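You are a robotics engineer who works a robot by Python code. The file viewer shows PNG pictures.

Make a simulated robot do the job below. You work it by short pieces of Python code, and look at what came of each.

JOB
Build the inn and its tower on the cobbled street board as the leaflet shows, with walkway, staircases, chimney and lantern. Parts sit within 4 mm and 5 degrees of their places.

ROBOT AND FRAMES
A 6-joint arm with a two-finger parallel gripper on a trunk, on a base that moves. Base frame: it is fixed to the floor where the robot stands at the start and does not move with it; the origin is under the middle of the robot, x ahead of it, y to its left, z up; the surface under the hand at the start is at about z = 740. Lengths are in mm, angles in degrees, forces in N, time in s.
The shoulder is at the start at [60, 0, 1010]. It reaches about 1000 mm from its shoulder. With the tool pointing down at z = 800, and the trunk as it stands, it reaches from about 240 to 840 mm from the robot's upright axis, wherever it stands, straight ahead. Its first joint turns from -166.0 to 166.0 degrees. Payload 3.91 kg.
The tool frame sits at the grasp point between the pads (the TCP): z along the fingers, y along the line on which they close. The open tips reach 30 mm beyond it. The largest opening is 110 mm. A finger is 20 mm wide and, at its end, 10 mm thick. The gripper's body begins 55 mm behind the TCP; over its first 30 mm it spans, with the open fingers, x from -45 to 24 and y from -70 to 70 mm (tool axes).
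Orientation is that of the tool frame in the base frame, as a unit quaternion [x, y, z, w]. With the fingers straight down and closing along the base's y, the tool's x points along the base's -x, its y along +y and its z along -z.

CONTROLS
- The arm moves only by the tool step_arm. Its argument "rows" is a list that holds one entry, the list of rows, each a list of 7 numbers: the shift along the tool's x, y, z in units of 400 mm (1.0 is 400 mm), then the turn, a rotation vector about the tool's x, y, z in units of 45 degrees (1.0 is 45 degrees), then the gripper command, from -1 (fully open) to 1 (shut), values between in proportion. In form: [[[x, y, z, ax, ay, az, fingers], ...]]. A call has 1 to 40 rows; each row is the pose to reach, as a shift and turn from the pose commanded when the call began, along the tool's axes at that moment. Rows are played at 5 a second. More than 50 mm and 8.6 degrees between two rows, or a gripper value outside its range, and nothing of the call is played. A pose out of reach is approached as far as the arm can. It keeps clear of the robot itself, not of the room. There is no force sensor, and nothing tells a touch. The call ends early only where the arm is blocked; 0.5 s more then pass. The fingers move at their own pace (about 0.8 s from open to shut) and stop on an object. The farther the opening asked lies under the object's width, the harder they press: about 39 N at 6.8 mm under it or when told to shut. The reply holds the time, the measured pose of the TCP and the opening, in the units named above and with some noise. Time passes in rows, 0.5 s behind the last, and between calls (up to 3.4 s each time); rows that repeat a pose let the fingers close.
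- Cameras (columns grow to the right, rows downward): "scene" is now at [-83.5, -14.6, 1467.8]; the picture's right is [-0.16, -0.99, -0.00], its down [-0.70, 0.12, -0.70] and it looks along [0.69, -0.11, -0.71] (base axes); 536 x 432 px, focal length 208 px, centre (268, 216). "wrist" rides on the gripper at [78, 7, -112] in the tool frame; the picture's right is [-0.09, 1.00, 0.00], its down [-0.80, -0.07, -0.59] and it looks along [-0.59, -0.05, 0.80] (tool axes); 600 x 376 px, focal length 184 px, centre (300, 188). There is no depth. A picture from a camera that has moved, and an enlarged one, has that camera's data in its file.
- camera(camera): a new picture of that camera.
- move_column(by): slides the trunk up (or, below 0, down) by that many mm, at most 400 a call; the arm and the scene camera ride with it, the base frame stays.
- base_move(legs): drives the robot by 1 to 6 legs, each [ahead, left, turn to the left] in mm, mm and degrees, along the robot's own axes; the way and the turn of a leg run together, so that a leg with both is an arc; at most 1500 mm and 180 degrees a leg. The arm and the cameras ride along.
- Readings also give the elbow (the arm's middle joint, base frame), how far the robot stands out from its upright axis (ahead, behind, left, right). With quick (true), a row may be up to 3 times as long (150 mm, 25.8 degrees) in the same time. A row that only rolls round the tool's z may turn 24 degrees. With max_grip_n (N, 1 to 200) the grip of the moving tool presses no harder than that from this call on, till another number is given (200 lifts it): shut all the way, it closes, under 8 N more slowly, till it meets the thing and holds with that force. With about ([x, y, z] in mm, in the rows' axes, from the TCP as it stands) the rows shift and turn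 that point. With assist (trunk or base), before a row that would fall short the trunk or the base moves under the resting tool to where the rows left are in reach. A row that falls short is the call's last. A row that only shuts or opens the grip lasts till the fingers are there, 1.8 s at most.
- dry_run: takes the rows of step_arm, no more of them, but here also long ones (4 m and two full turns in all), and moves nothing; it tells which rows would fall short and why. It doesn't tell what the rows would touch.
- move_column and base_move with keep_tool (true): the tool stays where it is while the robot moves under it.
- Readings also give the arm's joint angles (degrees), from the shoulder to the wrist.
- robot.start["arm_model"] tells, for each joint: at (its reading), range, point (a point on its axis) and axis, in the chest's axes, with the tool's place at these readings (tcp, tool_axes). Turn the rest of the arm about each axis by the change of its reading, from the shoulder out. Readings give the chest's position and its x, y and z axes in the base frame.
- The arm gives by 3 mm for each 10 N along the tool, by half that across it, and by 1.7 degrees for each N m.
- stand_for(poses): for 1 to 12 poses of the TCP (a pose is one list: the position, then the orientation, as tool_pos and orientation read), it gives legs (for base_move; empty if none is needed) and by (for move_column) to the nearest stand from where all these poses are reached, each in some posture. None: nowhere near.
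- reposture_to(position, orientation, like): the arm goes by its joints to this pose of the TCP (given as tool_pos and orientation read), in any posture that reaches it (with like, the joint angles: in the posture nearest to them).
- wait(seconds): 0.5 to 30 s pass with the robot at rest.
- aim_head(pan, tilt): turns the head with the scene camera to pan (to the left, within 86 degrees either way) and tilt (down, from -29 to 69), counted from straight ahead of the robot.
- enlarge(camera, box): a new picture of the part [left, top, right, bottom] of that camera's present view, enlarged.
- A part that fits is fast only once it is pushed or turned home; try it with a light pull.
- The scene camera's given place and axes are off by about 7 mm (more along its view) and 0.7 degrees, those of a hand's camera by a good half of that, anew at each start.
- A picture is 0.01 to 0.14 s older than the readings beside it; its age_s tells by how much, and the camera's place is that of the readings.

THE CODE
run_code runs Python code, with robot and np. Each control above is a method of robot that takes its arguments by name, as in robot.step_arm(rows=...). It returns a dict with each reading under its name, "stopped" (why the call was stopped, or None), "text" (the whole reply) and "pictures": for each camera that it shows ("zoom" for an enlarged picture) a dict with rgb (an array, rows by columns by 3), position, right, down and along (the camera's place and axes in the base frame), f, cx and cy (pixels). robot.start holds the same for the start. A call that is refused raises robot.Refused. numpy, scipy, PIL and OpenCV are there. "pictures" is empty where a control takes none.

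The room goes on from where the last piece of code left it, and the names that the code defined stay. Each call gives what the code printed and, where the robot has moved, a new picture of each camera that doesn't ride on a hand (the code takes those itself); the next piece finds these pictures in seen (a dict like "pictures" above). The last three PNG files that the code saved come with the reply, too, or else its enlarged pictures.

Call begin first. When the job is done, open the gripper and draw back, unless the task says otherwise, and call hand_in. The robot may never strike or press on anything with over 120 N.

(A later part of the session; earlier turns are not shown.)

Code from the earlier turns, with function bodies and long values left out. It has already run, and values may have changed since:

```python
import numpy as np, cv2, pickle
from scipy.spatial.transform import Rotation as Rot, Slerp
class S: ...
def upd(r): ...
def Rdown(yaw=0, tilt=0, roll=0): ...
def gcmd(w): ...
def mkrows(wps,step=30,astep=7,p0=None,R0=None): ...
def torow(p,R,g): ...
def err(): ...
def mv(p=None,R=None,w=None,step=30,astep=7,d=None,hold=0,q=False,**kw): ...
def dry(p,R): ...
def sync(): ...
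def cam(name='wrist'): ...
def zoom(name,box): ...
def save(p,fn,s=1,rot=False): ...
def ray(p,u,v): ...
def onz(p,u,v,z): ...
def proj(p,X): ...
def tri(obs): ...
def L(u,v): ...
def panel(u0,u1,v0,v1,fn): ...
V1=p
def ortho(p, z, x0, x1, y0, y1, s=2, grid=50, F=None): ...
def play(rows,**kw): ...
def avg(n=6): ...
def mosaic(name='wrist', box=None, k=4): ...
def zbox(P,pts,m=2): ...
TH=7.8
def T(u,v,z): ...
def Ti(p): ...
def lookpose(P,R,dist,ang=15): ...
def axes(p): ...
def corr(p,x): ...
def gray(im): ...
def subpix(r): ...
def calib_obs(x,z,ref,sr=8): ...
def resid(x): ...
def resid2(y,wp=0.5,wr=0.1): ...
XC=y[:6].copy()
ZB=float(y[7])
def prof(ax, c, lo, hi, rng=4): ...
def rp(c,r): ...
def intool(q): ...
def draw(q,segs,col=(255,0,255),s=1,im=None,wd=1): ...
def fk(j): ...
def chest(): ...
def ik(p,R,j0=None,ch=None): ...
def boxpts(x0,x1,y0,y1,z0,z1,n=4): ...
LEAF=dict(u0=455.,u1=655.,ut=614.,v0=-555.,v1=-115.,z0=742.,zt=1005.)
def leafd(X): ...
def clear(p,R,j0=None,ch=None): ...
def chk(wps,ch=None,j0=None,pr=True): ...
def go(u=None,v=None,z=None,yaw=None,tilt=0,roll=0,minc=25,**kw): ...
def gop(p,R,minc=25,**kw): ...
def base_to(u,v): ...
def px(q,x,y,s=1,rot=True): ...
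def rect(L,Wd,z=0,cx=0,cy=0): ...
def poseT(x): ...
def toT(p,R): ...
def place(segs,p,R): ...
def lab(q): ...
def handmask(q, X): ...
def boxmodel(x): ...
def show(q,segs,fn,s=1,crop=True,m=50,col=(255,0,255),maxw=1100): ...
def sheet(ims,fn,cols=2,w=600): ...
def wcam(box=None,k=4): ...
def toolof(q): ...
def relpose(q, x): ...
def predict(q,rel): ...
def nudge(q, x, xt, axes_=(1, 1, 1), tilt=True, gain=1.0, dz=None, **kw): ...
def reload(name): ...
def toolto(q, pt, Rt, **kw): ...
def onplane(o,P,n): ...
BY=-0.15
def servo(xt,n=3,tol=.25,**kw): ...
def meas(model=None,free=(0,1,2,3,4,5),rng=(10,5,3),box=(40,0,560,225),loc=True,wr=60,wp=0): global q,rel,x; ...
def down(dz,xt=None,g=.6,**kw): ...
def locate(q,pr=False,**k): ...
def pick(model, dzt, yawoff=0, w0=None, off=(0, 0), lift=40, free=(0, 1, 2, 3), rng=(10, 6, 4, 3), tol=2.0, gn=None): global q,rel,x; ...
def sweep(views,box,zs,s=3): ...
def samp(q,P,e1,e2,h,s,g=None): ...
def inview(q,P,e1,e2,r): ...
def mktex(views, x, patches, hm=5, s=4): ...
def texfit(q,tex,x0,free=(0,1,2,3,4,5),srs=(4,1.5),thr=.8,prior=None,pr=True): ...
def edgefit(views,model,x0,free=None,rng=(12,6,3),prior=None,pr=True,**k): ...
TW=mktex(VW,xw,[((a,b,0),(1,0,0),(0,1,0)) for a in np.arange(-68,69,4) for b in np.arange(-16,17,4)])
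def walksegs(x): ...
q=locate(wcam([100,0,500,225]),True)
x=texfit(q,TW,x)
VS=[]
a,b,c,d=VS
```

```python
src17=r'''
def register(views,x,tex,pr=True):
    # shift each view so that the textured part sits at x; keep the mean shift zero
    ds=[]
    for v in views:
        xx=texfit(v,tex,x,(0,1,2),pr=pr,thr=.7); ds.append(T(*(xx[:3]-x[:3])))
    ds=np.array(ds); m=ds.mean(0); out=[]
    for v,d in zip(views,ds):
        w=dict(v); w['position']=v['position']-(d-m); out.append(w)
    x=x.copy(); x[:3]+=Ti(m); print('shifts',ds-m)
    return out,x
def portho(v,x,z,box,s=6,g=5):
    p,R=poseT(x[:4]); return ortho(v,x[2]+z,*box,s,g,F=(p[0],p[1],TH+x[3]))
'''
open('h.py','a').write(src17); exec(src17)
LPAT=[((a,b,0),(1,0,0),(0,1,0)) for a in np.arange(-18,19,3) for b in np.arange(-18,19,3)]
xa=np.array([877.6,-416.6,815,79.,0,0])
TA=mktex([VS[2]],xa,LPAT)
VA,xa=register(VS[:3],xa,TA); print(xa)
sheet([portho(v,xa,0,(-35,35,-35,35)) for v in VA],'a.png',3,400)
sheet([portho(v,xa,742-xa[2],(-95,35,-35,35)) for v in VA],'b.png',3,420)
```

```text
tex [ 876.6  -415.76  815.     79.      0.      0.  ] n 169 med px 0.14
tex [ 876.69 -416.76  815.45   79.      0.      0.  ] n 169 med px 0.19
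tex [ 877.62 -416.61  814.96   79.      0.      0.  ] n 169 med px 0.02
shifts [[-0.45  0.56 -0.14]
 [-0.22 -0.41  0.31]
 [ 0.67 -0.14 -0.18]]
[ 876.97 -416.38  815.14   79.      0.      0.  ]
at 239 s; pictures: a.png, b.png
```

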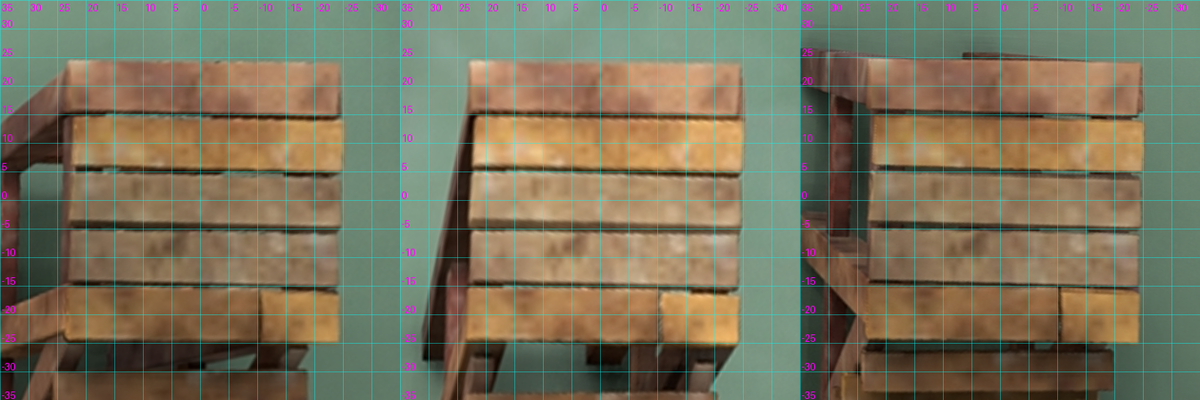

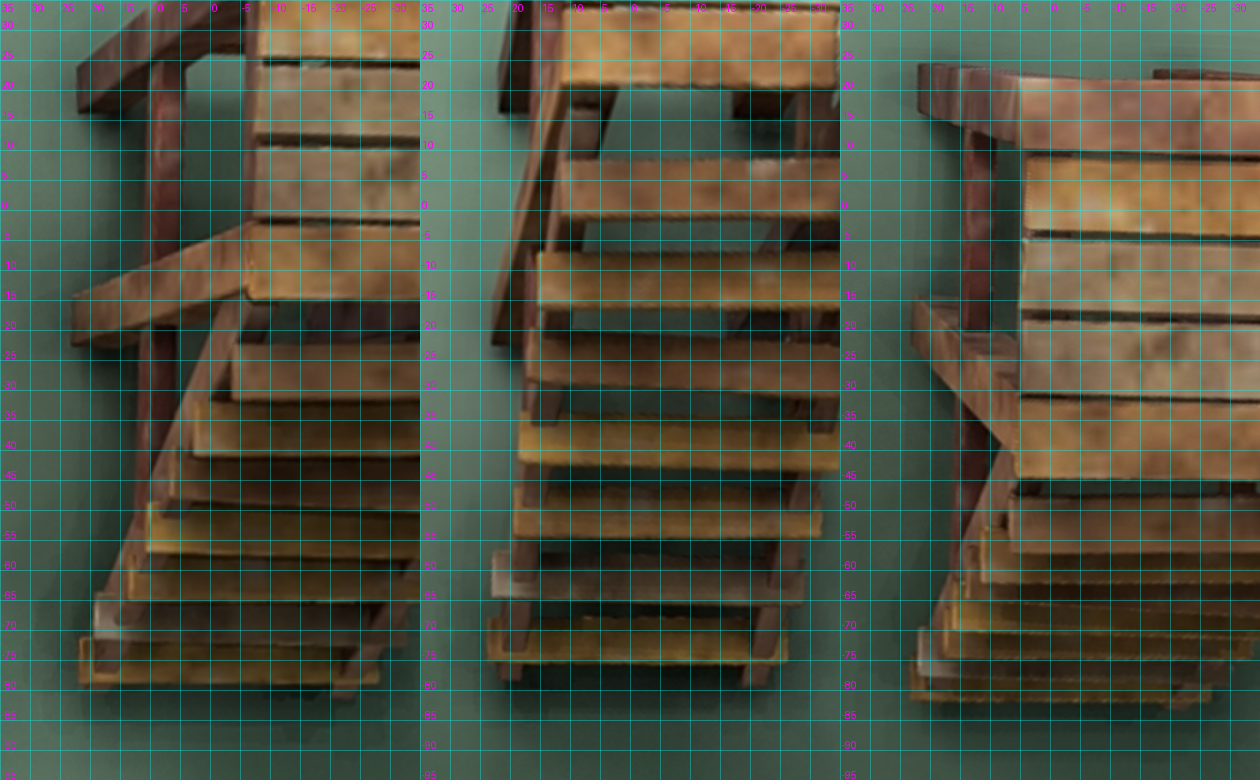

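```python
p,R=poseT(xa); xa[:3]=Ti(p+R@np.array([0,-.3,0])); xa[3]=78.25
TA=mktex(VA,xa,LPAT)
def stairsegs(x):
    sg=rect(48.5,47.5)+rect(104.3,48.8,-73.1,-28.1,0)
    for b in(-20,20): sg.append(((-24,b,-4),(-80.3,b,-67.3)))
    return place(sg,*poseT(x[:6]))
go(820,-470,920,-40,w=72); p,R=poseT(xa); g=Ti(p+R@np.array([-10,0,0]))
go(g[0],g[1],900,xa[3]); go(z=856,hold=2)
q=wcam(); x=texfit(q,TA,xa,(0,1,2,3)); print(relpose(q,x)[0])
show(q,stairsegs(x),'a.png',2,m=100)
if np.abs(x[:2]-xa[:2]).max()<3:
    QA0=q; XA0=x.copy()
    pick(TA,12,0,off=(-10,0))
show(q,stairsegs(x),'b.png',1.5,m=100)
```

```text
t 242.0 T [ 819.74 -470.4   919.6 ] err [-0.2  -0.44 -0.4 ] [-0.11  0.03 -0.21] w 71.7 j [-6. 62. 61. -0. 56. 46.] clr 91
t 246.4 T [ 875.03 -427.11  900.4 ] err [-0.08 -0.9   0.4 ] [-0.23  0.25 -0.02] w 71.7 j [ -9.  71.  46.  -0.  63. -69.] clr 98
t 247.3 T [ 876.09 -427.45  856.6 ] err [ 1.02 -1.1   0.6 ] [-0.23  0.25 -0.02] w 71.7 j [ -9.  75.  46.  -0.  60. -69.] clr 124
tex [ 875.81 -416.84  815.88   78.37    0.      0.  ] n 165 med px 0.25
[-10.45   2.    40.35]
t 248.7 T [ 872.74 -427.6   825.7 ] err [-0.14 -2.08 -1.9 ] [-0.24  0.09 -0.17] w 71.7 j [ -9.  77.  46.  -0.  58. -69.] clr 107
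tex [ 876.91 -417.23  814.77   78.29    0.      0.  ] n 165 med px 0.17
before closing [-0.59 -0.55 -0.62]
tex [ 874.58 -416.01  814.69   79.47    0.      0.  ] n 159 med px 0.21
closed [-10.46   1.16  11.71] 48.6 roll -0.11 pitch 0.36
t 252.2 T [ 874.99 -426.7   867.3 ] err [ 1.96 -0.88 -0.3 ] [-0.41 -0.23 -0.17] w 48.6 j [ -9.  73.  47.  -0.  60. -69.] clr 132
  x [ 874.92 -416.89  856.77   79.47   -0.43   -0.07] n 159 rel [-10.27   1.17  11.43] pitch 0.02 w 48.6 cmd-act [-0.81  1.54 -0.68]
at 252 s; pictures: scene, a.png, b.png
```

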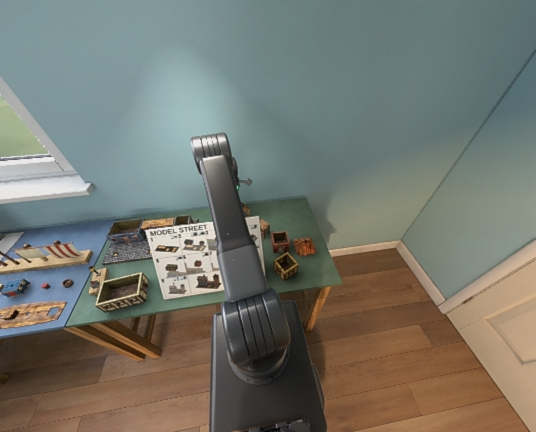

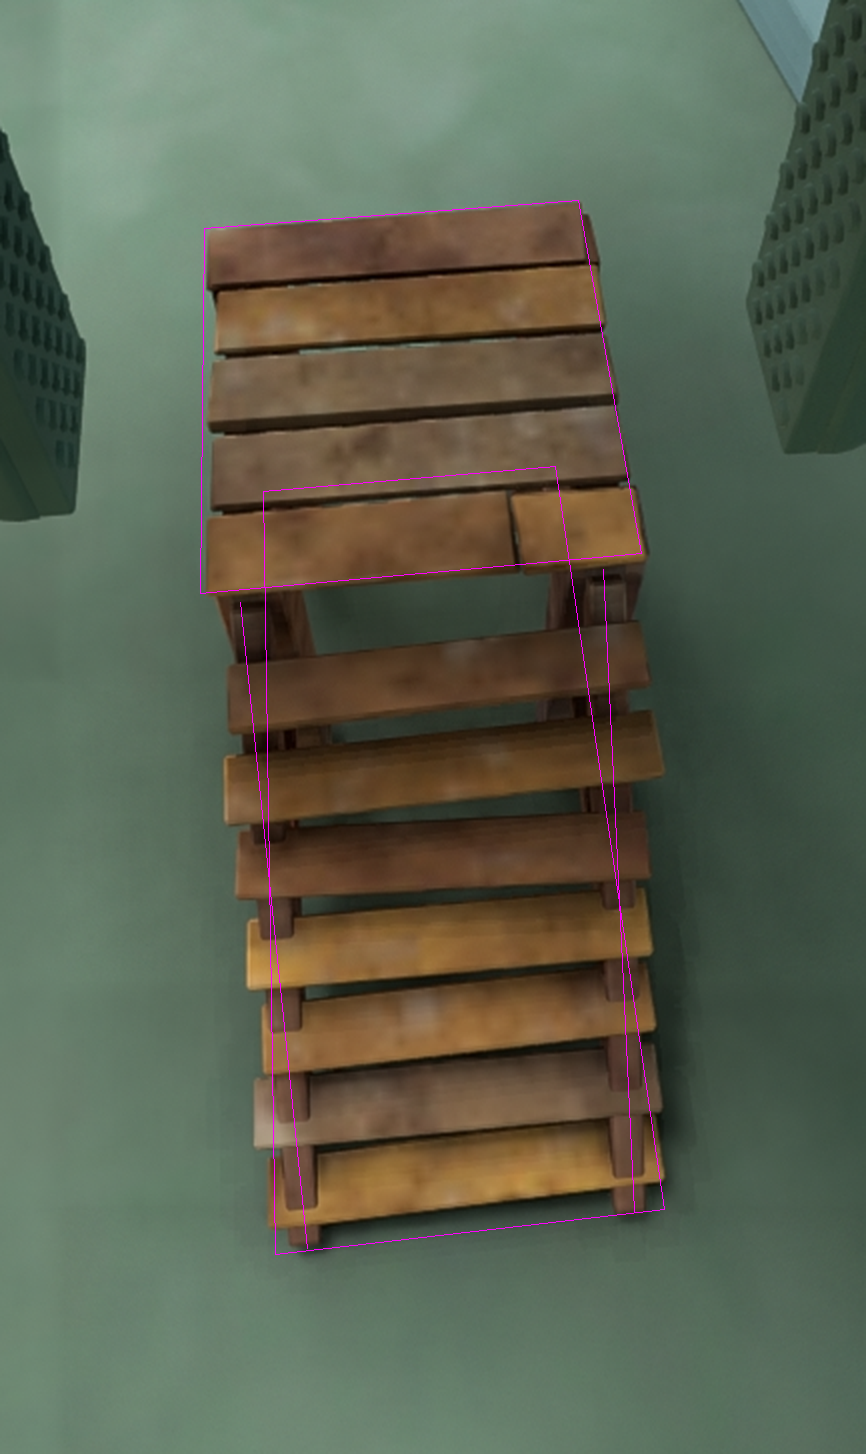

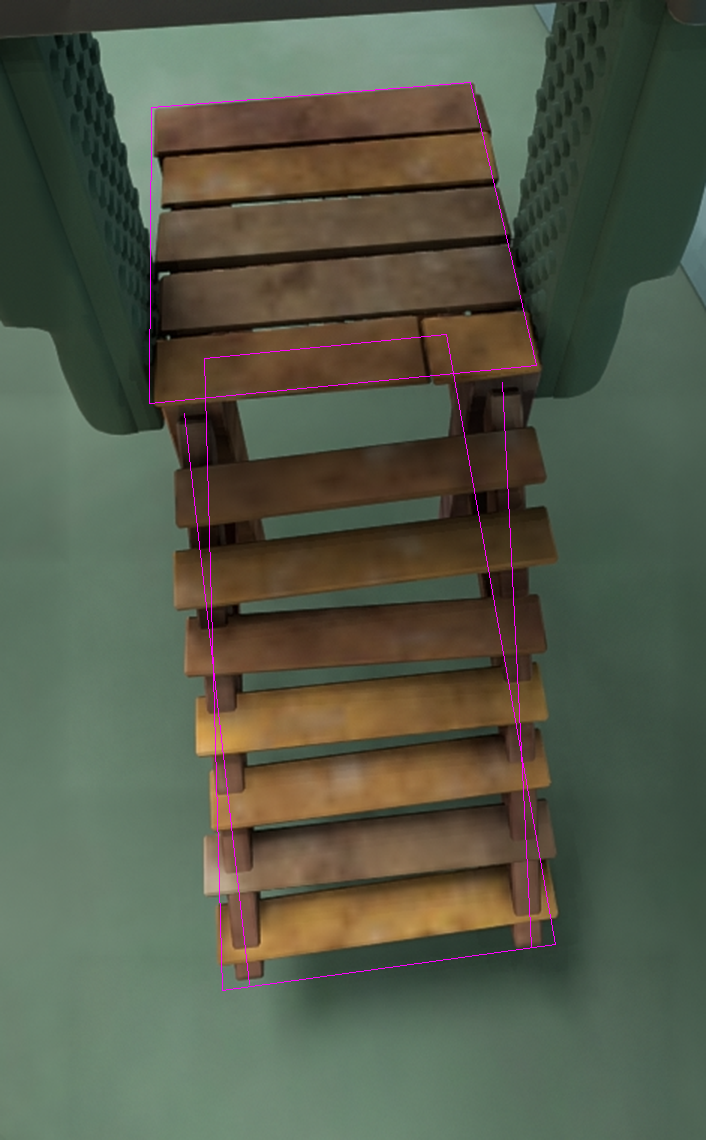

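```python
def reframe(x,d,dyaw):
    p,R=poseT(x[:6]); y=x.copy(); y[:6]=toT(p+R@np.array(d,float),R@Rot.from_euler('z',dyaw,degrees=True).as_matrix()); return y
print(toT(*toolof(q)))
xa2=reframe(xa,(0,-.95,0),-1.15); XA2=reframe(XA0,(0,-.95,0),-1.15)
TA=mktex(VA+[QA0],xa2,LPAT) if False else mktex([QA0],XA2,LPAT)
x=reframe(x,(0,-.95,0),-1.15); rel=relpose(q,x); meas(TA,loc=False)
def stairsegs(x):
    sg=rect(48.5,47.5)+rect(104.3,48.8,-73.1,-27.8,0)
    for b in(-20,20): sg.append(((-24,b,-4),(-79.5,b,-67.3)))
    return place(sg,*poseT(x[:6]))
go(840,-430,1000,60); go(700,-450,1140,0); go(620,-470,1140,0)
base_to(115,60)
go(765,-19,1060,0); go(z=940,hold=2); meas(TA)
xt=np.array([746.9+27.8,-18.85,905,BY,0,0]); servo(xt,1,model=TA)
show(q,stairsegs(x),'a.png',1,m=250)
```

```text
[ 873.97 -427.1   868.28 -101.71    0.45    0.07]
  x [ 875.9  -416.9   856.53   78.24   -0.08   -0.15] n 165 rel [-10.46   0.21  11.67] pitch 0.38 w 48.6 cmd-act [-0.81  1.54 -0.68]
t 253.7 T [ 841.89 -433.27  999.3 ] err [ 2.31 -2.98 -0.7 ] [-0.03 -0.16  0.18] w 48.6 j [ -9.  58.  55.   0.  67. -51.] clr 145
t 255.9 T [ 699.89 -450.86 1140.4 ] err [ 0.   -0.86  0.4 ] [ 0.02 -0.23 -0.23] w 48.6 j [-9. 32. 78.  0. 70.  9.] clr 113
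t 257.0 T [ 618.82 -471.65 1140.7 ] err [-0.95 -1.79  0.7 ] [ 0.01 -0.11 -0.12] w 48.6 j [-8. 23. 92.  0. 66.  8.] clr 105
base [ 112.55   55.34 1124.4 ] 8.140636304929965 None tool [ 605.76   53.48 1140.6 ]
t 262.0 T [ 764.58  -19.14 1059.1 ] err [-0.4 -0.2 -0.9] [ 0.11  0.01 -0.  ] w 48.6 j [ 1. 47. 66.  0. 67. -1.] clr 107
t 263.2 T [767.32 -19.01 939.5 ] err [ 2.3  0.3 -0.5] [ 0.  0. -0.] w 48.6 j [ 1. 57. 70.  0. 53. -1.] clr 73
  x [776.23 -17.99 927.15   0.25   0.09  -0.87] n 136 rel [-10.58   0.16  11.94] pitch 0.73 w 48.6 cmd-act [-0.62 -0.81  0.93]
  nudge [ -1.35  -0.76 -21.99] [-0.2   0.85 -0.4 ]
  x [776.37 -18.95 905.51  -0.32  -0.28  -0.33] n 143 rel [-11.17   0.07  12.73] pitch 1.29 w 48.6 cmd-act [-1.76 -0.89 -0.42]
  off [ 1.67 -0.1   0.51 -0.17 -0.28 -0.33]
at 264 s; pictures: scene, a.png
```

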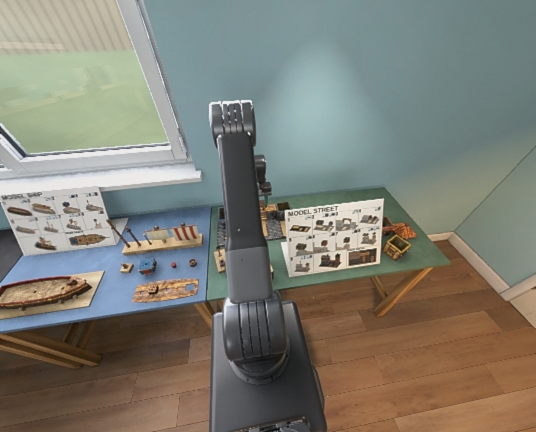

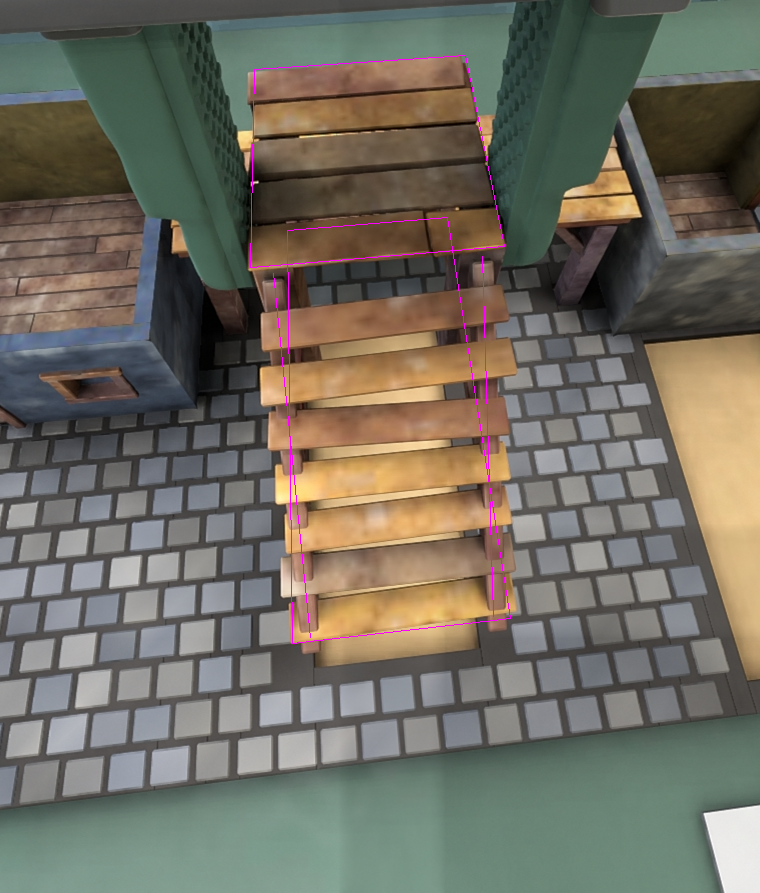

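```python
VAA,xa3=register(VA,xa2,mktex([QA0],XA2,LPAT))
def ncc(a,b):
    a=a-a.mean();b=b-b.mean(); return (a*b).sum()/np.sqrt((a*a).sum()*(b*b).sum()+1e-9)
pa,Ra=poseT(xa3); p0,R0=poseT(XA2)
# tread centres seen in QA0: find height along the ray that agrees with view VAA[1] and VAA[0]
sheet([portho(QA0,XA2,-z,(-90,-20,-30,30),5) for z in (9,27,45,63)]+[portho(VAA[1],xa3,-z,(-90,-20,-30,30),5) for z in (9,27,45,63)]+[portho(VAA[0],xa3,-z,(-90,-20,-30,30),5) for z in (9,27,45,63)],'a.png',4,300)
```

```text
tex [ 878.16 -416.64  815.34   77.1     0.      0.  ] n 168 med px 0.28
tex [ 878.23 -416.59  815.06   77.1     0.      0.  ] n 169 med px 0.13
tex [ 878.07 -416.53  815.44   77.1     0.      0.  ] n 169 med px 0.33
shifts [[ 0.02 -0.05  0.06]
 [ 0.08  0.01 -0.22]
 [-0.09  0.05  0.16]]
at 264 s; pictures: a.png
```

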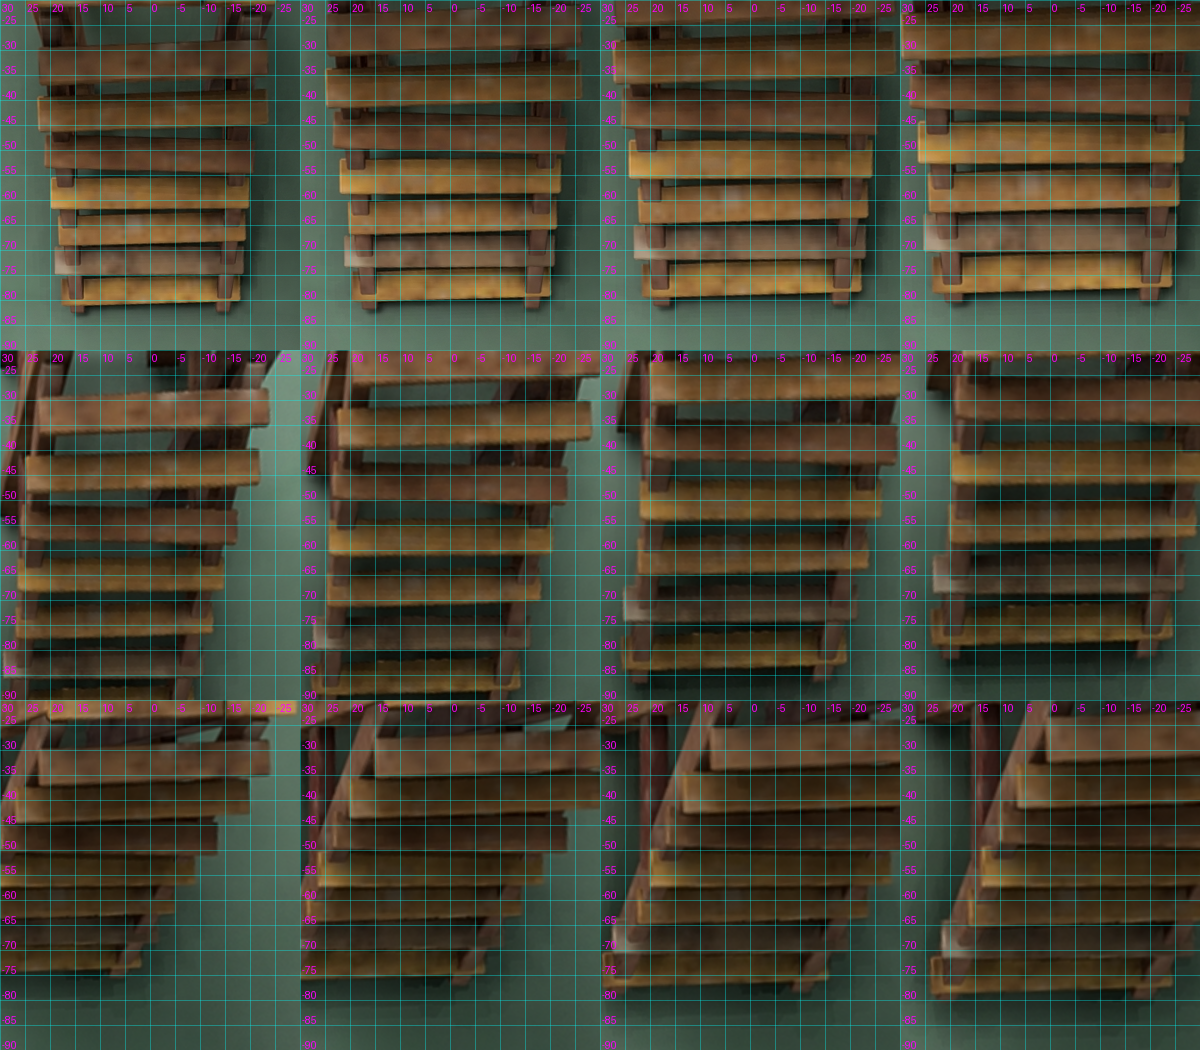

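```python
SPAT=[((a,b,0),(1,0,0),(0,1,0)) for a in np.arange(-18,19,4.5) for b in np.arange(-18,19,4.5)]+[((-33-6.95*k,b,-9.14*(k+1)),(1,0,0),(0,1,0)) for k in range(7) for b in np.arange(-18,18.1,2)]
TA=mktex([QA0],XA2,SPAT,hm=4,s=5); print(len(TA['pat']))
rel=(np.array([-10.46,.2,11.7]),Rdown().T@Rot.from_euler('z',0,degrees=True).as_matrix())
meas(TA); meas(TA)
show(q,stairsegs(x),'a.png',1.5,m=60)
```

```text
214
  x [775.6  -18.89 906.69  -0.33  -0.27   0.9 ] n 131 rel [-10.38   0.11  11.56] pitch 0.06 w 48.6 cmd-act [-1.76 -0.89 -0.42]
  x [775.59 -18.89 906.7   -0.31  -0.27   0.9 ] n 130 rel [-10.38   0.11  11.56] pitch 0.06 w 48.6 cmd-act [-1.76 -0.89 -0.42]
at 264 s; pictures: a.png
```

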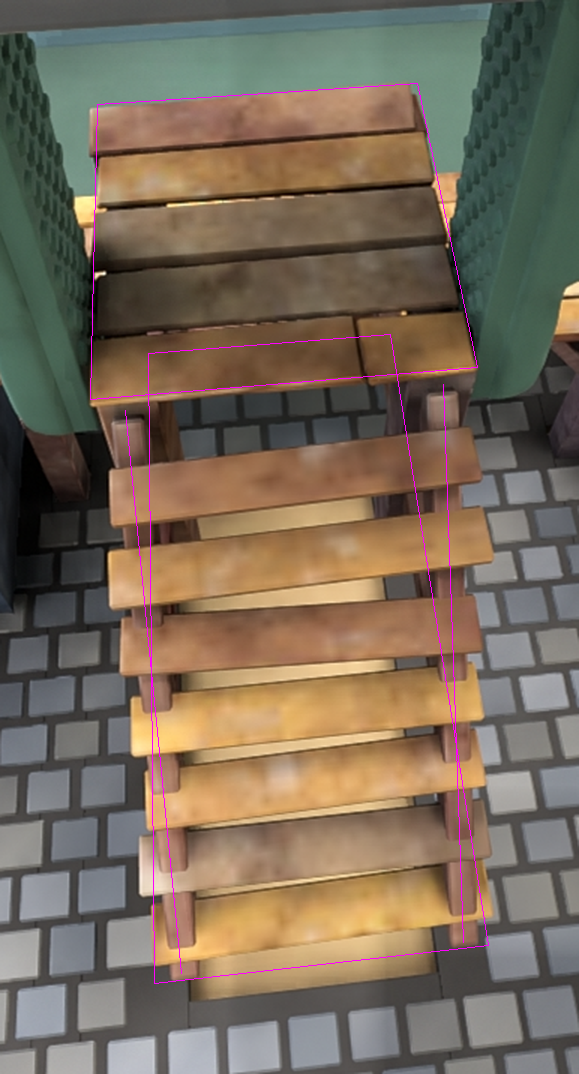

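```python
xt=np.array([746.9+27.8-2,-18.85,903,BY,0,0]); servo(xt,2,model=TA,tol=.6)
xt[2]=860; servo(xt,1,model=TA)
xt[2]=836; servo(xt,1,model=TA)
xt[0]+=2; xt[2]=832; servo(xt,3,model=TA,tol=.35)
REC1=[ [T(a,b,ZB),T(c,d,ZB)] for (a,b,_),(c,d,_) in rect(106.4,50.8,0,746.9,-18.8)]
I=show(q,list(stairsegs(x))+REC1,'a.png',1.5,m=60)
```

```text
nudge [-3.08 -0.04 -3.86] [ 0.39 -0.85  0.16]
  x [772.57 -19.46 902.82  -0.3    0.08  -0.14] n 130 rel [-10.35   0.12  11.52] pitch 0.07 w 48.6 cmd-act [-1.63 -0.28 -0.17]
  nudge [0.16 0.6  0.21] [-0.09  0.13  0.15]
  x [772.69 -18.34 902.96   0.16   0.09  -0.04] n 129 rel [-10.36   0.11  11.53] pitch 0.03 w 48.6 cmd-act [-1.61 -0.73 -0.13]
  off [-0.01  0.51 -0.04  0.31  0.09 -0.04]
  nudge [  0.01  -0.44 -42.95] [-0.09  0.03 -0.31]
  x [773.62 -19.3  860.17  -0.31   0.09   0.17] n 141 rel [-10.39   0.14  11.59] pitch -0.06 w 48.6 cmd-act [-2.51 -0.25 -0.37]
  off [ 0.92 -0.45  0.17 -0.16  0.09  0.17]
  nudge [ -0.96   0.44 -24.2 ] [-0.07 -0.18  0.16]
  x [772.98 -19.1  836.13  -0.26   0.09   0.12] n 168 rel [-10.53   0.15  11.78] pitch 0.01 w 48.6 cmd-act [-2.69 -0.   -0.72]
  off [ 0.28 -0.25  0.13 -0.11  0.09  0.12]
  nudge [ 1.7   0.25 -4.15] [-0.07 -0.13  0.11]
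  x [774.16 -18.66 831.9    0.26   0.02  -0.33] n 176 rel [-10.51   0.16  11.75] pitch 0.04 w 48.6 cmd-act [-2.1  -0.11 -0.54]
  nudge [ 0.61 -0.11  0.16] [-0.07  0.32 -0.41]
  x [774.96 -18.52 832.19  -0.26  -0.47  -0.2 ] n 180 rel [-10.51   0.15  11.76] pitch 0.05 w 48.6 cmd-act [-2.33 -0.56 -0.71]
  off [ 0.26  0.33  0.19 -0.11 -0.47 -0.2 ]
at 271 s; pictures: scene, a.png
```

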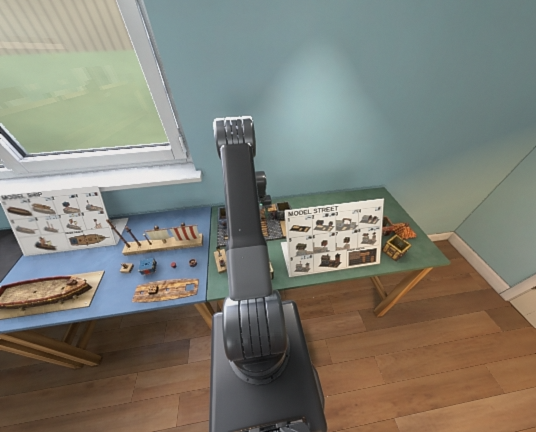

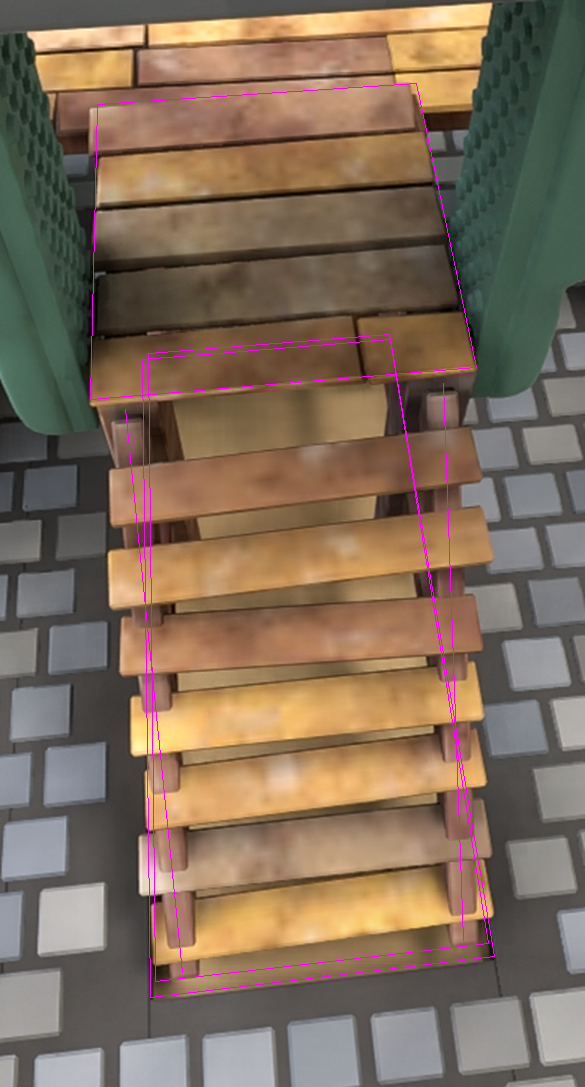

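```python
xt[0]=774.1; xt[1]=-18.5
for i in range(6):
    a=down(2.5,xt if i==0 else None,g=.8,model=TA)
    if a<1.2: break
show(q,stairsegs(x),'a.png',.8,m=100)
```

```text
x [773.7  -18.32 829.22  -0.27  -0.47  -0.2 ] n 186 rel [-10.51   0.14  11.76] pitch 0.06 w 48.6 cmd-act [-1.75 -0.76 -0.24]
  down 2.5 -> 2.97
  x [774.16 -18.3  827.12  -0.27  -0.47  -0.3 ] n 186 rel [-10.45   0.14  11.7 ] pitch 0.13 w 48.6 cmd-act [-2.27 -0.78 -0.57]
  down 2.5 -> 2.11
  x [774.18 -18.24 824.77  -0.25  -0.44  -0.1 ] n 189 rel [-10.52   0.15  11.78] pitch 0.08 w 48.6 cmd-act [-2.25 -0.82 -0.83]
  down 2.5 -> 2.34
  x [774.48 -18.78 824.23  -0.32  -0.12   0.18] n 193 rel [-10.51   0.14  11.78] pitch 0.08 w 48.6 cmd-act [-2.62 -0.23 -2.85]
  down 2.5 -> 0.54
at 274 s; pictures: scene, a.png
```

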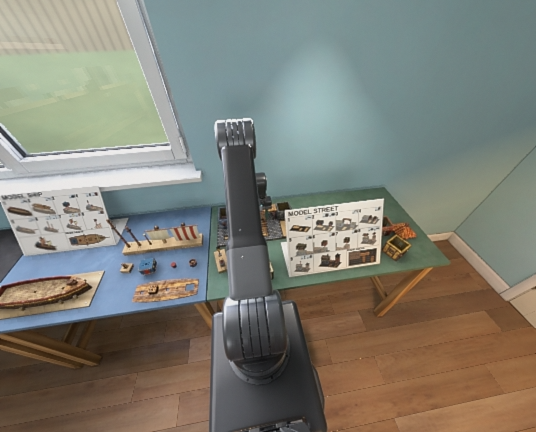

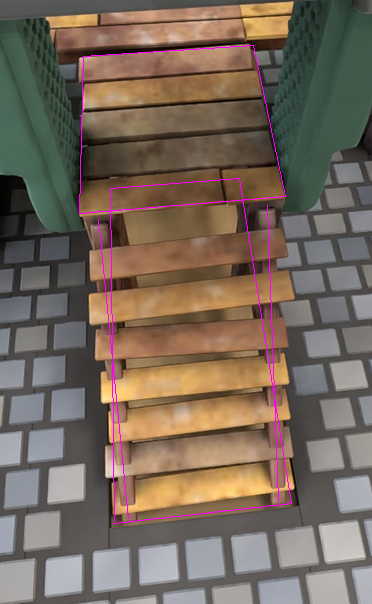

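```python
down(1.5,model=TA)
mv(d=[0,0,3],q=True); mv(w=70,hold=4,q=True); go(z=880,step=15,hold=2)
q=locate(wcam([100,0,500,225]),True); x=texfit(q,TA,x); XS1=x.copy()
show(q,stairsegs(x),'a.png',1,m=150)
go(z=1000,w=110); go(680,-32,1080,-70,hold=1); L1=wcam([0,0,600,225],2)
go(620,-32,1140,0); go(560,-150,1100,0,hold=1); L2=wcam([0,0,600,225],2)
sheet([np.rot90(L1['rgb'],2),np.rot90(L2['rgb'],2)],'b.png',1,1200)
```

```text
x [774.5  -18.77 824.25  -0.28  -0.11   0.18] n 192 rel [-10.48   0.15  11.74] pitch 0.10 w 48.6 cmd-act [-2.68 -0.24 -4.32]
  down 1.5 -> -0.01
t 277.5 T [762.03 -18.59 880.3 ] err [0.56 0.54 0.3 ] [-0.26 -0.09  0.19] w 70.0 j [ 1. 62. 70. -0. 48. -0.] clr 61
loc n 568 d [-0.69  0.62  0.46] [-0.07  0.07 -0.01] med px 0.11
tex [774.45 -19.05 824.23  -0.46  -0.15   0.14] n 206 med px 0.27
t 278.8 T [ 762.55  -19.17 1002.  ] err [1.16 0.04 2.  ] [-0.27  0.03  0.19] w 109.7 j [ 1. 51. 69. -0. 60. -0.] clr 67
t 281.3 T [ 680.44  -30.63 1080.2 ] err [0.25 1.42 0.2 ] [-0.02 -0.26  0.1 ] w 109.7 j [ 3. 37. 81. -0. 62. 67.] clr 52
t 283.6 T [ 620.45  -30.89 1140.1 ] err [0.29 1.16 0.1 ] [-0.23 -0.02  0.46] w 109.7 j [ 3. 26. 88. -0. 66. -3.] clr 65
t 285.8 T [ 561.2  -149.55 1099.7 ] err [ 1.12  0.61 -0.3 ] [-0.34 -0.02  0.11] w 109.7 j [ 20.  27.  94.  -0.  59. -19.] clr 78
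at 286 s; pictures: scene, a.png, b.png
```

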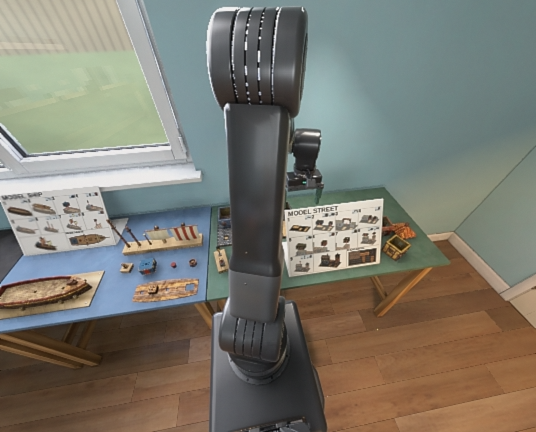

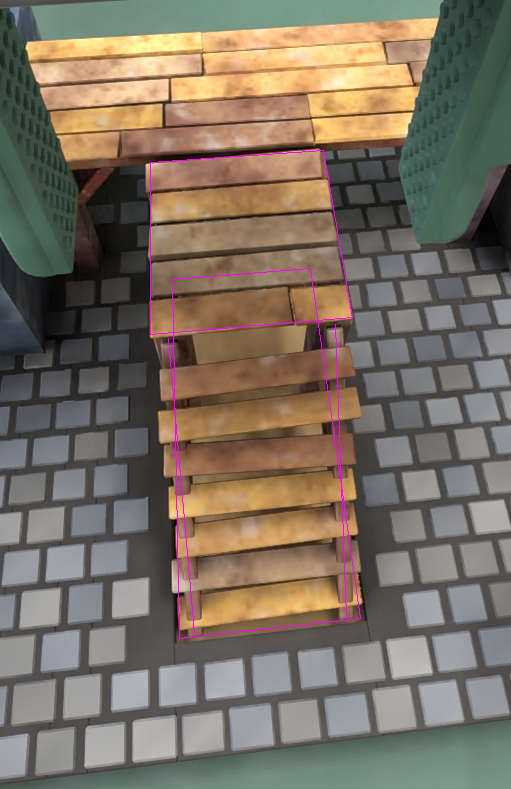

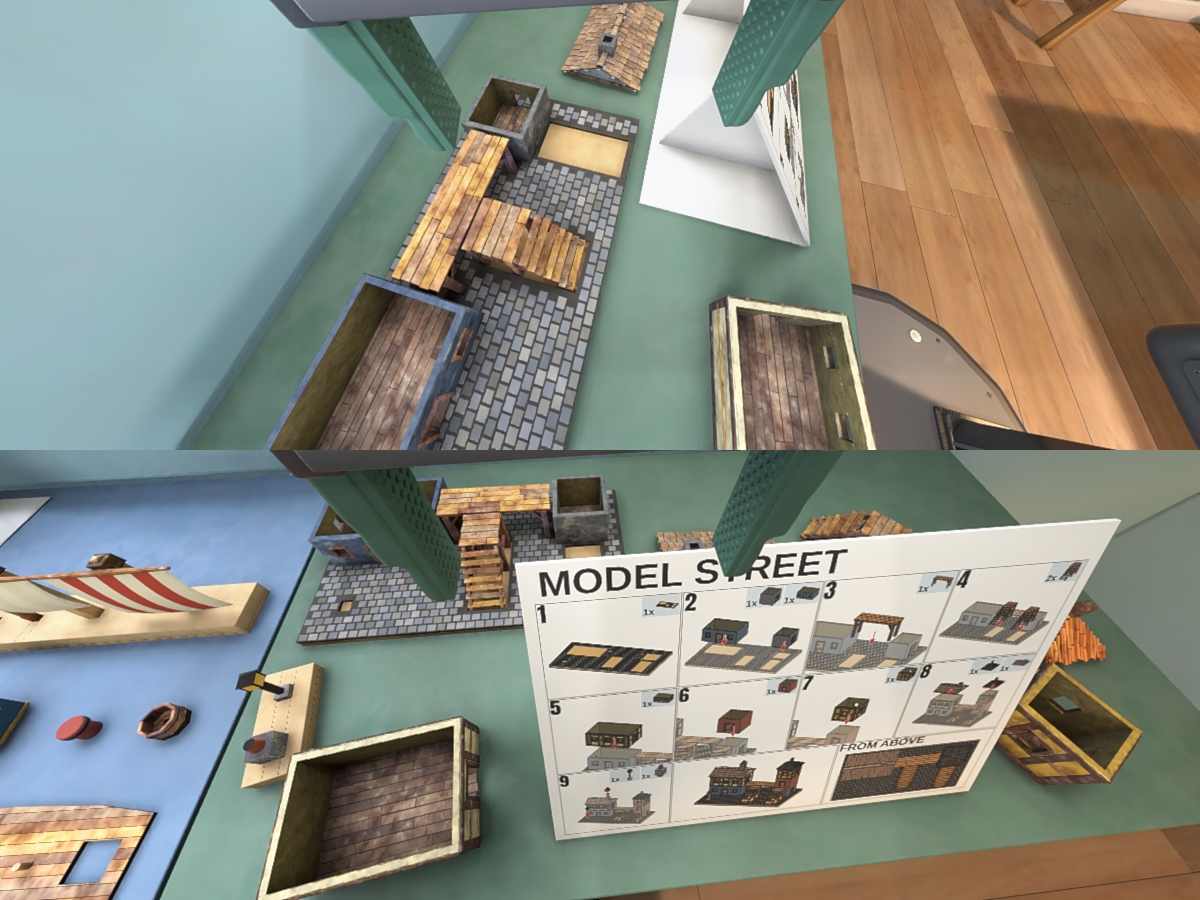

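```python
bl=onz(*px(L2,557,389),743); br=onz(*px(L2,969,341),743); print(Ti(bl),Ti(br),Ti(onz(*px(L1,640,203),743)),Ti(onz(*px(L1,808,246),743)))
n=T(0,1,0); print(Ti(onplane(px(L2,516,113),bl,n)),Ti(onplane(px(L2,1119,69),br,n)))
X,e=tri([px(L2,1119,69),px(corr(V1,XC),831,340,2)]); print(Ti(X),e)
go(600,0,1140,0)
base_to(125,-500)
# pose of stair B from the earlier views
xb0=np.array([733.5,-550.8,815.2,-138.5,0,0])
sheet([portho(v,xb0,0,(-45,45,-45,45),4,10) for v in (VS[0],VS[1],VS[3])],'a.png',3,360)
```

```text
[ 455.91 -104.61  743.  ] [ 455.06 -526.21  743.  ] [ 648.05 -101.9   743.  ] [ 456.93 -103.56  743.  ]
[ 605.86 -104.61 1006.67] [ 607.65 -526.21 1003.29]
[ 608.1  -525.05 1003.91] [0.8, 0.8]
t 287.6 T [ 602.33    1.87 1139.8 ] err [ 2.05  2.17 -0.2 ] [-0.11 -0.01  0.22] w 109.7 j [-1. 23. 92. -0. 65.  1.] clr 81
base [ 125.33 -500.54 1122.5 ] 8.151979939986619 None tool [ 613.46 -554.18 1139.2 ]
at 291 s; pictures: scene, a.png
```

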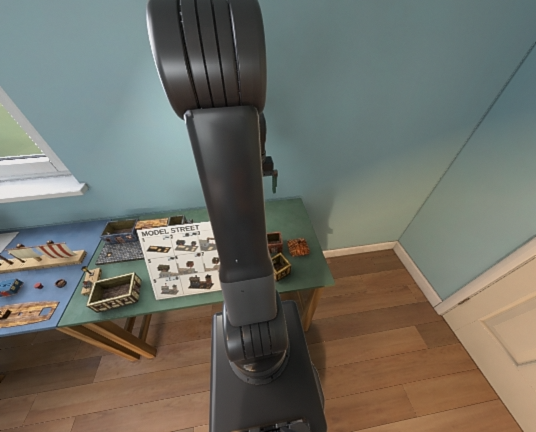

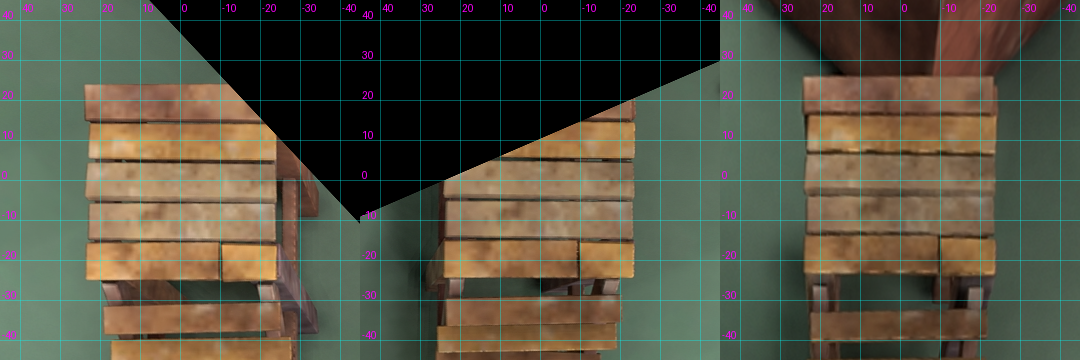

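```python
LEAF.update(v0=-528.,v1=-101.,ut=611.,u1=640.,zt=1006.)
HAND=np.vstack([boxpts(-45,24,-70,70,-85,-55),boxpts(-45,45,-80,80,-135,-85),boxpts(45,112,-28,36,-150,-92),boxpts(-10,10,-75,75,-55,30,2)])
xb0=texfit(VS[3],TA,xb0,(0,1,2,3),srs=(5,2,1.5),thr=.7)
p,R=poseT(xb0); g=Ti(p+R@np.array([-8,0,0]))
go(760,-545,1120,-70,w=72); go(760,-545,1000,xb0[3]); go(g[0],g[1],920); go(z=856,hold=2,minc=15)
q=wcam(); x=texfit(q,TA,xb0,(0,1,2,3)); print(relpose(q,x)[0])
show(q,stairsegs(x),'a.png',1,m=200)
if np.abs(x[:2]-xb0[:2]).max()<3:
    pick(TA,12,0,off=(-8,0))
show(q,stairsegs(x),'b.png',1,m=100)
```

```text
tex [ 732.99 -551.09  816.44 -139.43    0.      0.  ] n 175 med px 0.39
t 293.4 T [ 760.14 -545.91 1119.5 ] err [ 0.27 -0.89 -0.5 ] [ 0.08  0.35 -0.06] w 72.0 j [-2. 41. 66.  0. 73. 72.] clr 103
t 295.8 T [ 760.7  -546.29  998.6 ] err [ 0.87 -1.19 -1.4 ] [ 0.05 -0.1  -0.21] w 72.0 j [ -2.  50.  73.   0.  57. 142.] clr 76
t 296.8 T [ 739.22 -547.59  920.1 ] err [ 0.38 -1.67  0.1 ] [ 0.05 -0.1  -0.06] w 72.0 j [ -2.  55.  78.   0.  46. 141.] clr 41
t 297.9 T [ 739.94 -546.07  855.9 ] err [ 0.88 -0.07 -0.1 ] [ 0.05 -0.1  -0.06] w 72.0 j [ -2.  62.  77.   0.  40. 142.] clr 34
tex [ 731.19 -550.54  815.07 -139.17    0.      0.  ] n 175 med px 0.58
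[-9.37 -1.07 41.27]
t 299.0 T [ 737.07 -547.8   826.5 ] err [ 0.04 -1.9  -0.23] [0.1  0.05 0.07] w 72.0 j [ -2.  65.  77.   0.  38. 141.] clr 29
tex [ 732.3  -551.48  815.43 -139.24    0.      0.  ] n 163 med px 0.62
before closing [ 0.67 -0.22 -0.31]
tex [ 735.34 -551.02  815.02 -139.15    0.      0.  ] n 150 med px 0.62
closed [-7.15  0.04 11.74] 48.9 roll -0.15 pitch 0.00
t 302.6 T [ 737.01 -548.3   867.5 ] err [ 0.04 -2.4   0.77] [0.01 0.26 0.22] w 48.9 j [ -2.  61.  78.   0.  41. 141.] clr 33
  x [ 734.06 -551.46  854.32 -139.43    0.08    0.37] n 138 rel [-7.12  0.09 11.71] pitch -0.02 w 48.9 cmd-act [-2.16  0.81  0.72]
at 303 s; pictures: scene, a.png, b.png
```

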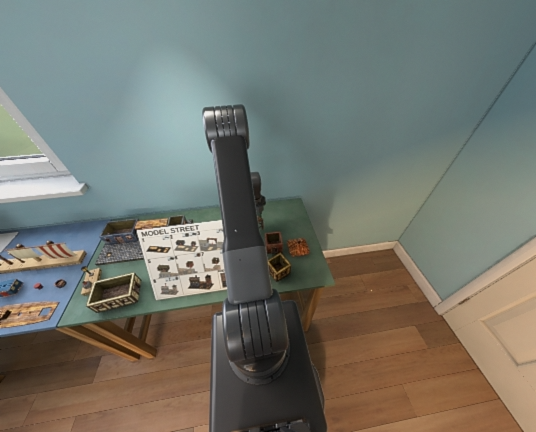

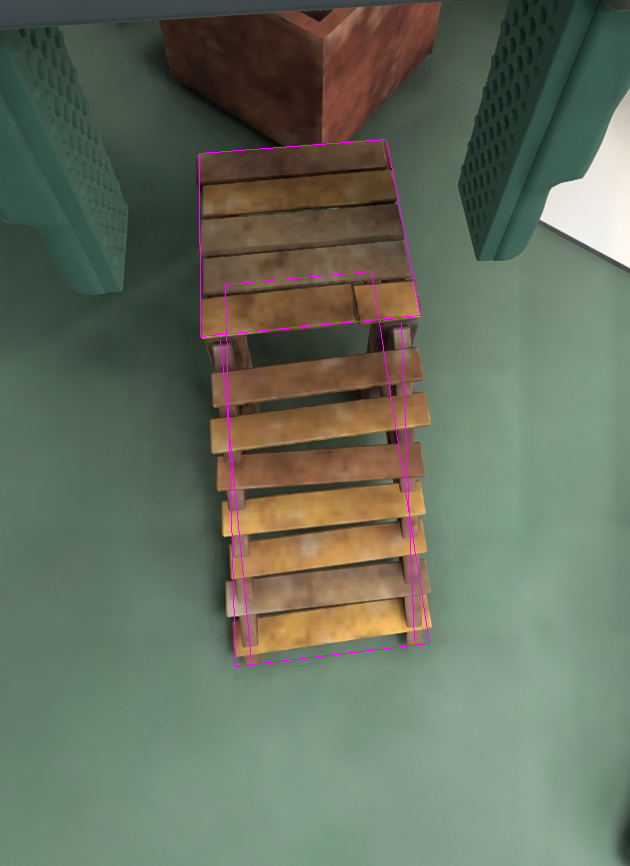

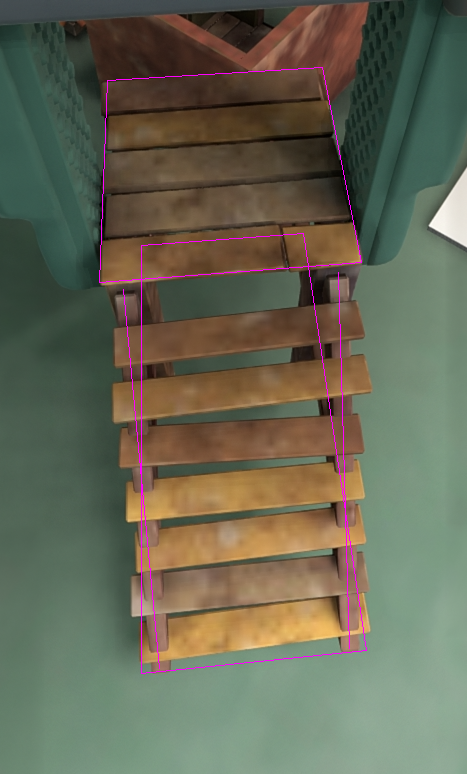

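```python
go(760,-545,1000); go(740,-545,1140,-70); go(620,-500,1140,0)
base_to(115,40)
go(751,-148,1100,0); go(z=960); go(z=925,hold=2,minc=20); meas(TA)
xt=np.array([758.1-1,-148.05,900,BY,0,0]); servo(xt,2,model=TA,tol=.6)
xt[2]=860; servo(xt,1,model=TA)
xt[0]+=1; xt[2]=832.5; servo(xt,3,model=TA,tol=.4)
REC2=[ [T(a,b,ZB),T(c,d,ZB)] for (a,b,_),(c,d,_) in rect(106.2,50.9,0,730.6,-148.05)]
I=show(q,list(stairsegs(x))+REC2,'a.png',1.3,m=100)
```

```text
t 304.0 T [ 760.99 -545.63 1000.4 ] err [ 1.07 -0.49  0.4 ] [0.01 0.26 0.22] w 48.9 j [ -2.  50.  72.   0.  58. 141.] clr 43
t 306.5 T [ 740.51 -547.06 1140.7 ] err [ 0.78 -1.97  0.7 ] [-0.  -0.   0.1] w 48.9 j [-2. 38. 69.  0. 73. 72.] clr 70
t 309.2 T [ 620.77 -501.59 1139.8 ] err [ 0.98 -1.47 -0.2 ] [-0.13  0.22 -0.12] w 48.9 j [-8. 23. 91. -0. 66.  9.] clr 104
base [ 113.16   39.91 1124.6 ] 8.140636304929965 None tool [ 610.63   38.89 1140.  ]
t 314.5 T [ 749.97 -146.44 1100.4 ] err [-1.24  1.41  0.4 ] [-0.24  0.1  -0.23] w 48.9 j [ 12.  46.  61.  -0.  73. -12.] clr 97
t 315.9 T [ 751.2  -147.72  959.4 ] err [ 0.16  0.31 -0.6 ] [-0.24  0.1  -0.23] w 48.9 j [ 12.  56.  67.  -0.  57. -12.] clr 53
t 316.9 T [ 752.03 -148.33  923.6 ] err [ 1.06 -0.19 -1.4 ] [-0.24  0.1  -0.23] w 48.9 j [ 12.  59.  68.  -0.  53. -12.] clr 30
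  x [ 758.82 -147.11  912.37   -0.59   -0.1     0.37] n 136 rel [-7.28  0.13 11.65] pitch -0.21 w 48.9 cmd-act [-0.58 -0.8   0.96]
  nudge [ -1.8   -1.02 -12.42] [ 0.15 -0.36  0.44]
  x [ 756.41 -148.33  900.47   -0.06    0.35   -0.08] n 142 rel [-7.32  0.14 11.7 ] pitch -0.27 w 48.9 cmd-act [ 0.18 -0.44  0.46]
  nudge [ 0.7   0.36 -0.46] [-0.36  0.03 -0.09]
  x [ 757.37 -148.22  900.27   -0.08   -0.11    0.03] n 140 rel [-7.26  0.13 11.63] pitch -0.24 w 48.9 cmd-act [-0.17 -0.28  0.26]
  off [ 0.27 -0.17  0.27  0.07 -0.11  0.03]
  nudge [ -0.27   0.16 -40.27] [ 0.11 -0.01 -0.07]
  x [ 757.06 -147.56  859.66   -0.03   -0.09   -0.04] n 152 rel [-7.26  0.15 11.64] pitch -0.15 w 48.9 cmd-act [-0.13 -0.77  0.58]
  off [-0.04  0.49 -0.34  0.12 -0.09 -0.04]
  nudge [  1.05  -0.5  -27.16] [ 0.08  0.05 -0.12]
  x [ 758.08 -147.08  833.41   -0.01   -0.11    0.01] n 172 rel [-7.37  0.14 11.8 ] pitch -0.18 w 48.9 cmd-act [ 0.   -1.75 -0.49]
  nudge [ 0.01 -0.98 -0.91] [ 0.11  0.01 -0.14]
  x [ 757.81 -148.47  832.56   -0.01   -0.11   -0.02] n 163 rel [-7.35  0.14 11.77] pitch -0.15 w 48.9 cmd-act [ 0.27 -1.34 -0.53]
  nudge [ 0.29  0.42 -0.06] [ 0.1   0.03 -0.14]
  x [ 758.37 -148.52  831.74   -0.49    0.43   -0.02] n 172 rel [-7.38  0.16 11.81] pitch -0.17 w 48.9 cmd-act [ 0.03 -0.81  0.2 ]
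  off [ 0.27 -0.47 -0.76 -0.34  0.43 -0.02]
at 324 s; pictures: scene, a.png
```

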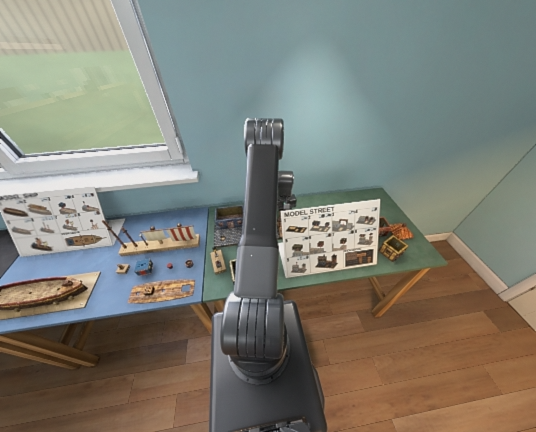

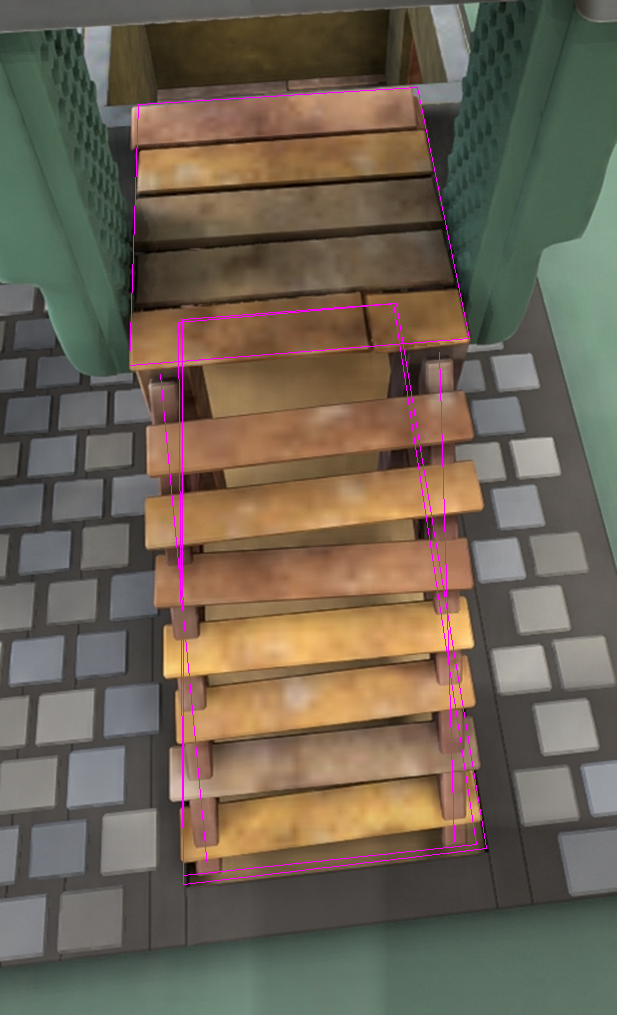

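```python
for i in range(6):
    a=down(2.5,model=TA)
    if a<1.2: break
if x[2]<825:
    down(1.5,model=TA)
    mv(d=[0,0,3],q=True); mv(w=70,hold=4,q=True); go(z=870,step=15,hold=2,minc=15)
    q=locate(wcam([100,0,500,225]),True); x=texfit(q,TA,x); XS2=x.copy()
show(q,list(stairsegs(x)),'a.png',1,m=150)
```

```text
x [ 758.45 -147.77  829.92   -0.46    0.44   -0.02] n 173 rel [-7.37  0.16 11.8 ] pitch -0.17 w 48.9 cmd-act [-0.05 -1.55 -0.47]
  down 2.5 -> 1.82
  x [ 758.46 -148.15  829.77   -0.48    0.69   -0.04] n 173 rel [-7.34  0.1  11.76] pitch -0.14 w 48.9 cmd-act [-0.1  -1.18 -2.79]
  down 2.5 -> 0.15
at 325 s; pictures: scene, a.png
```

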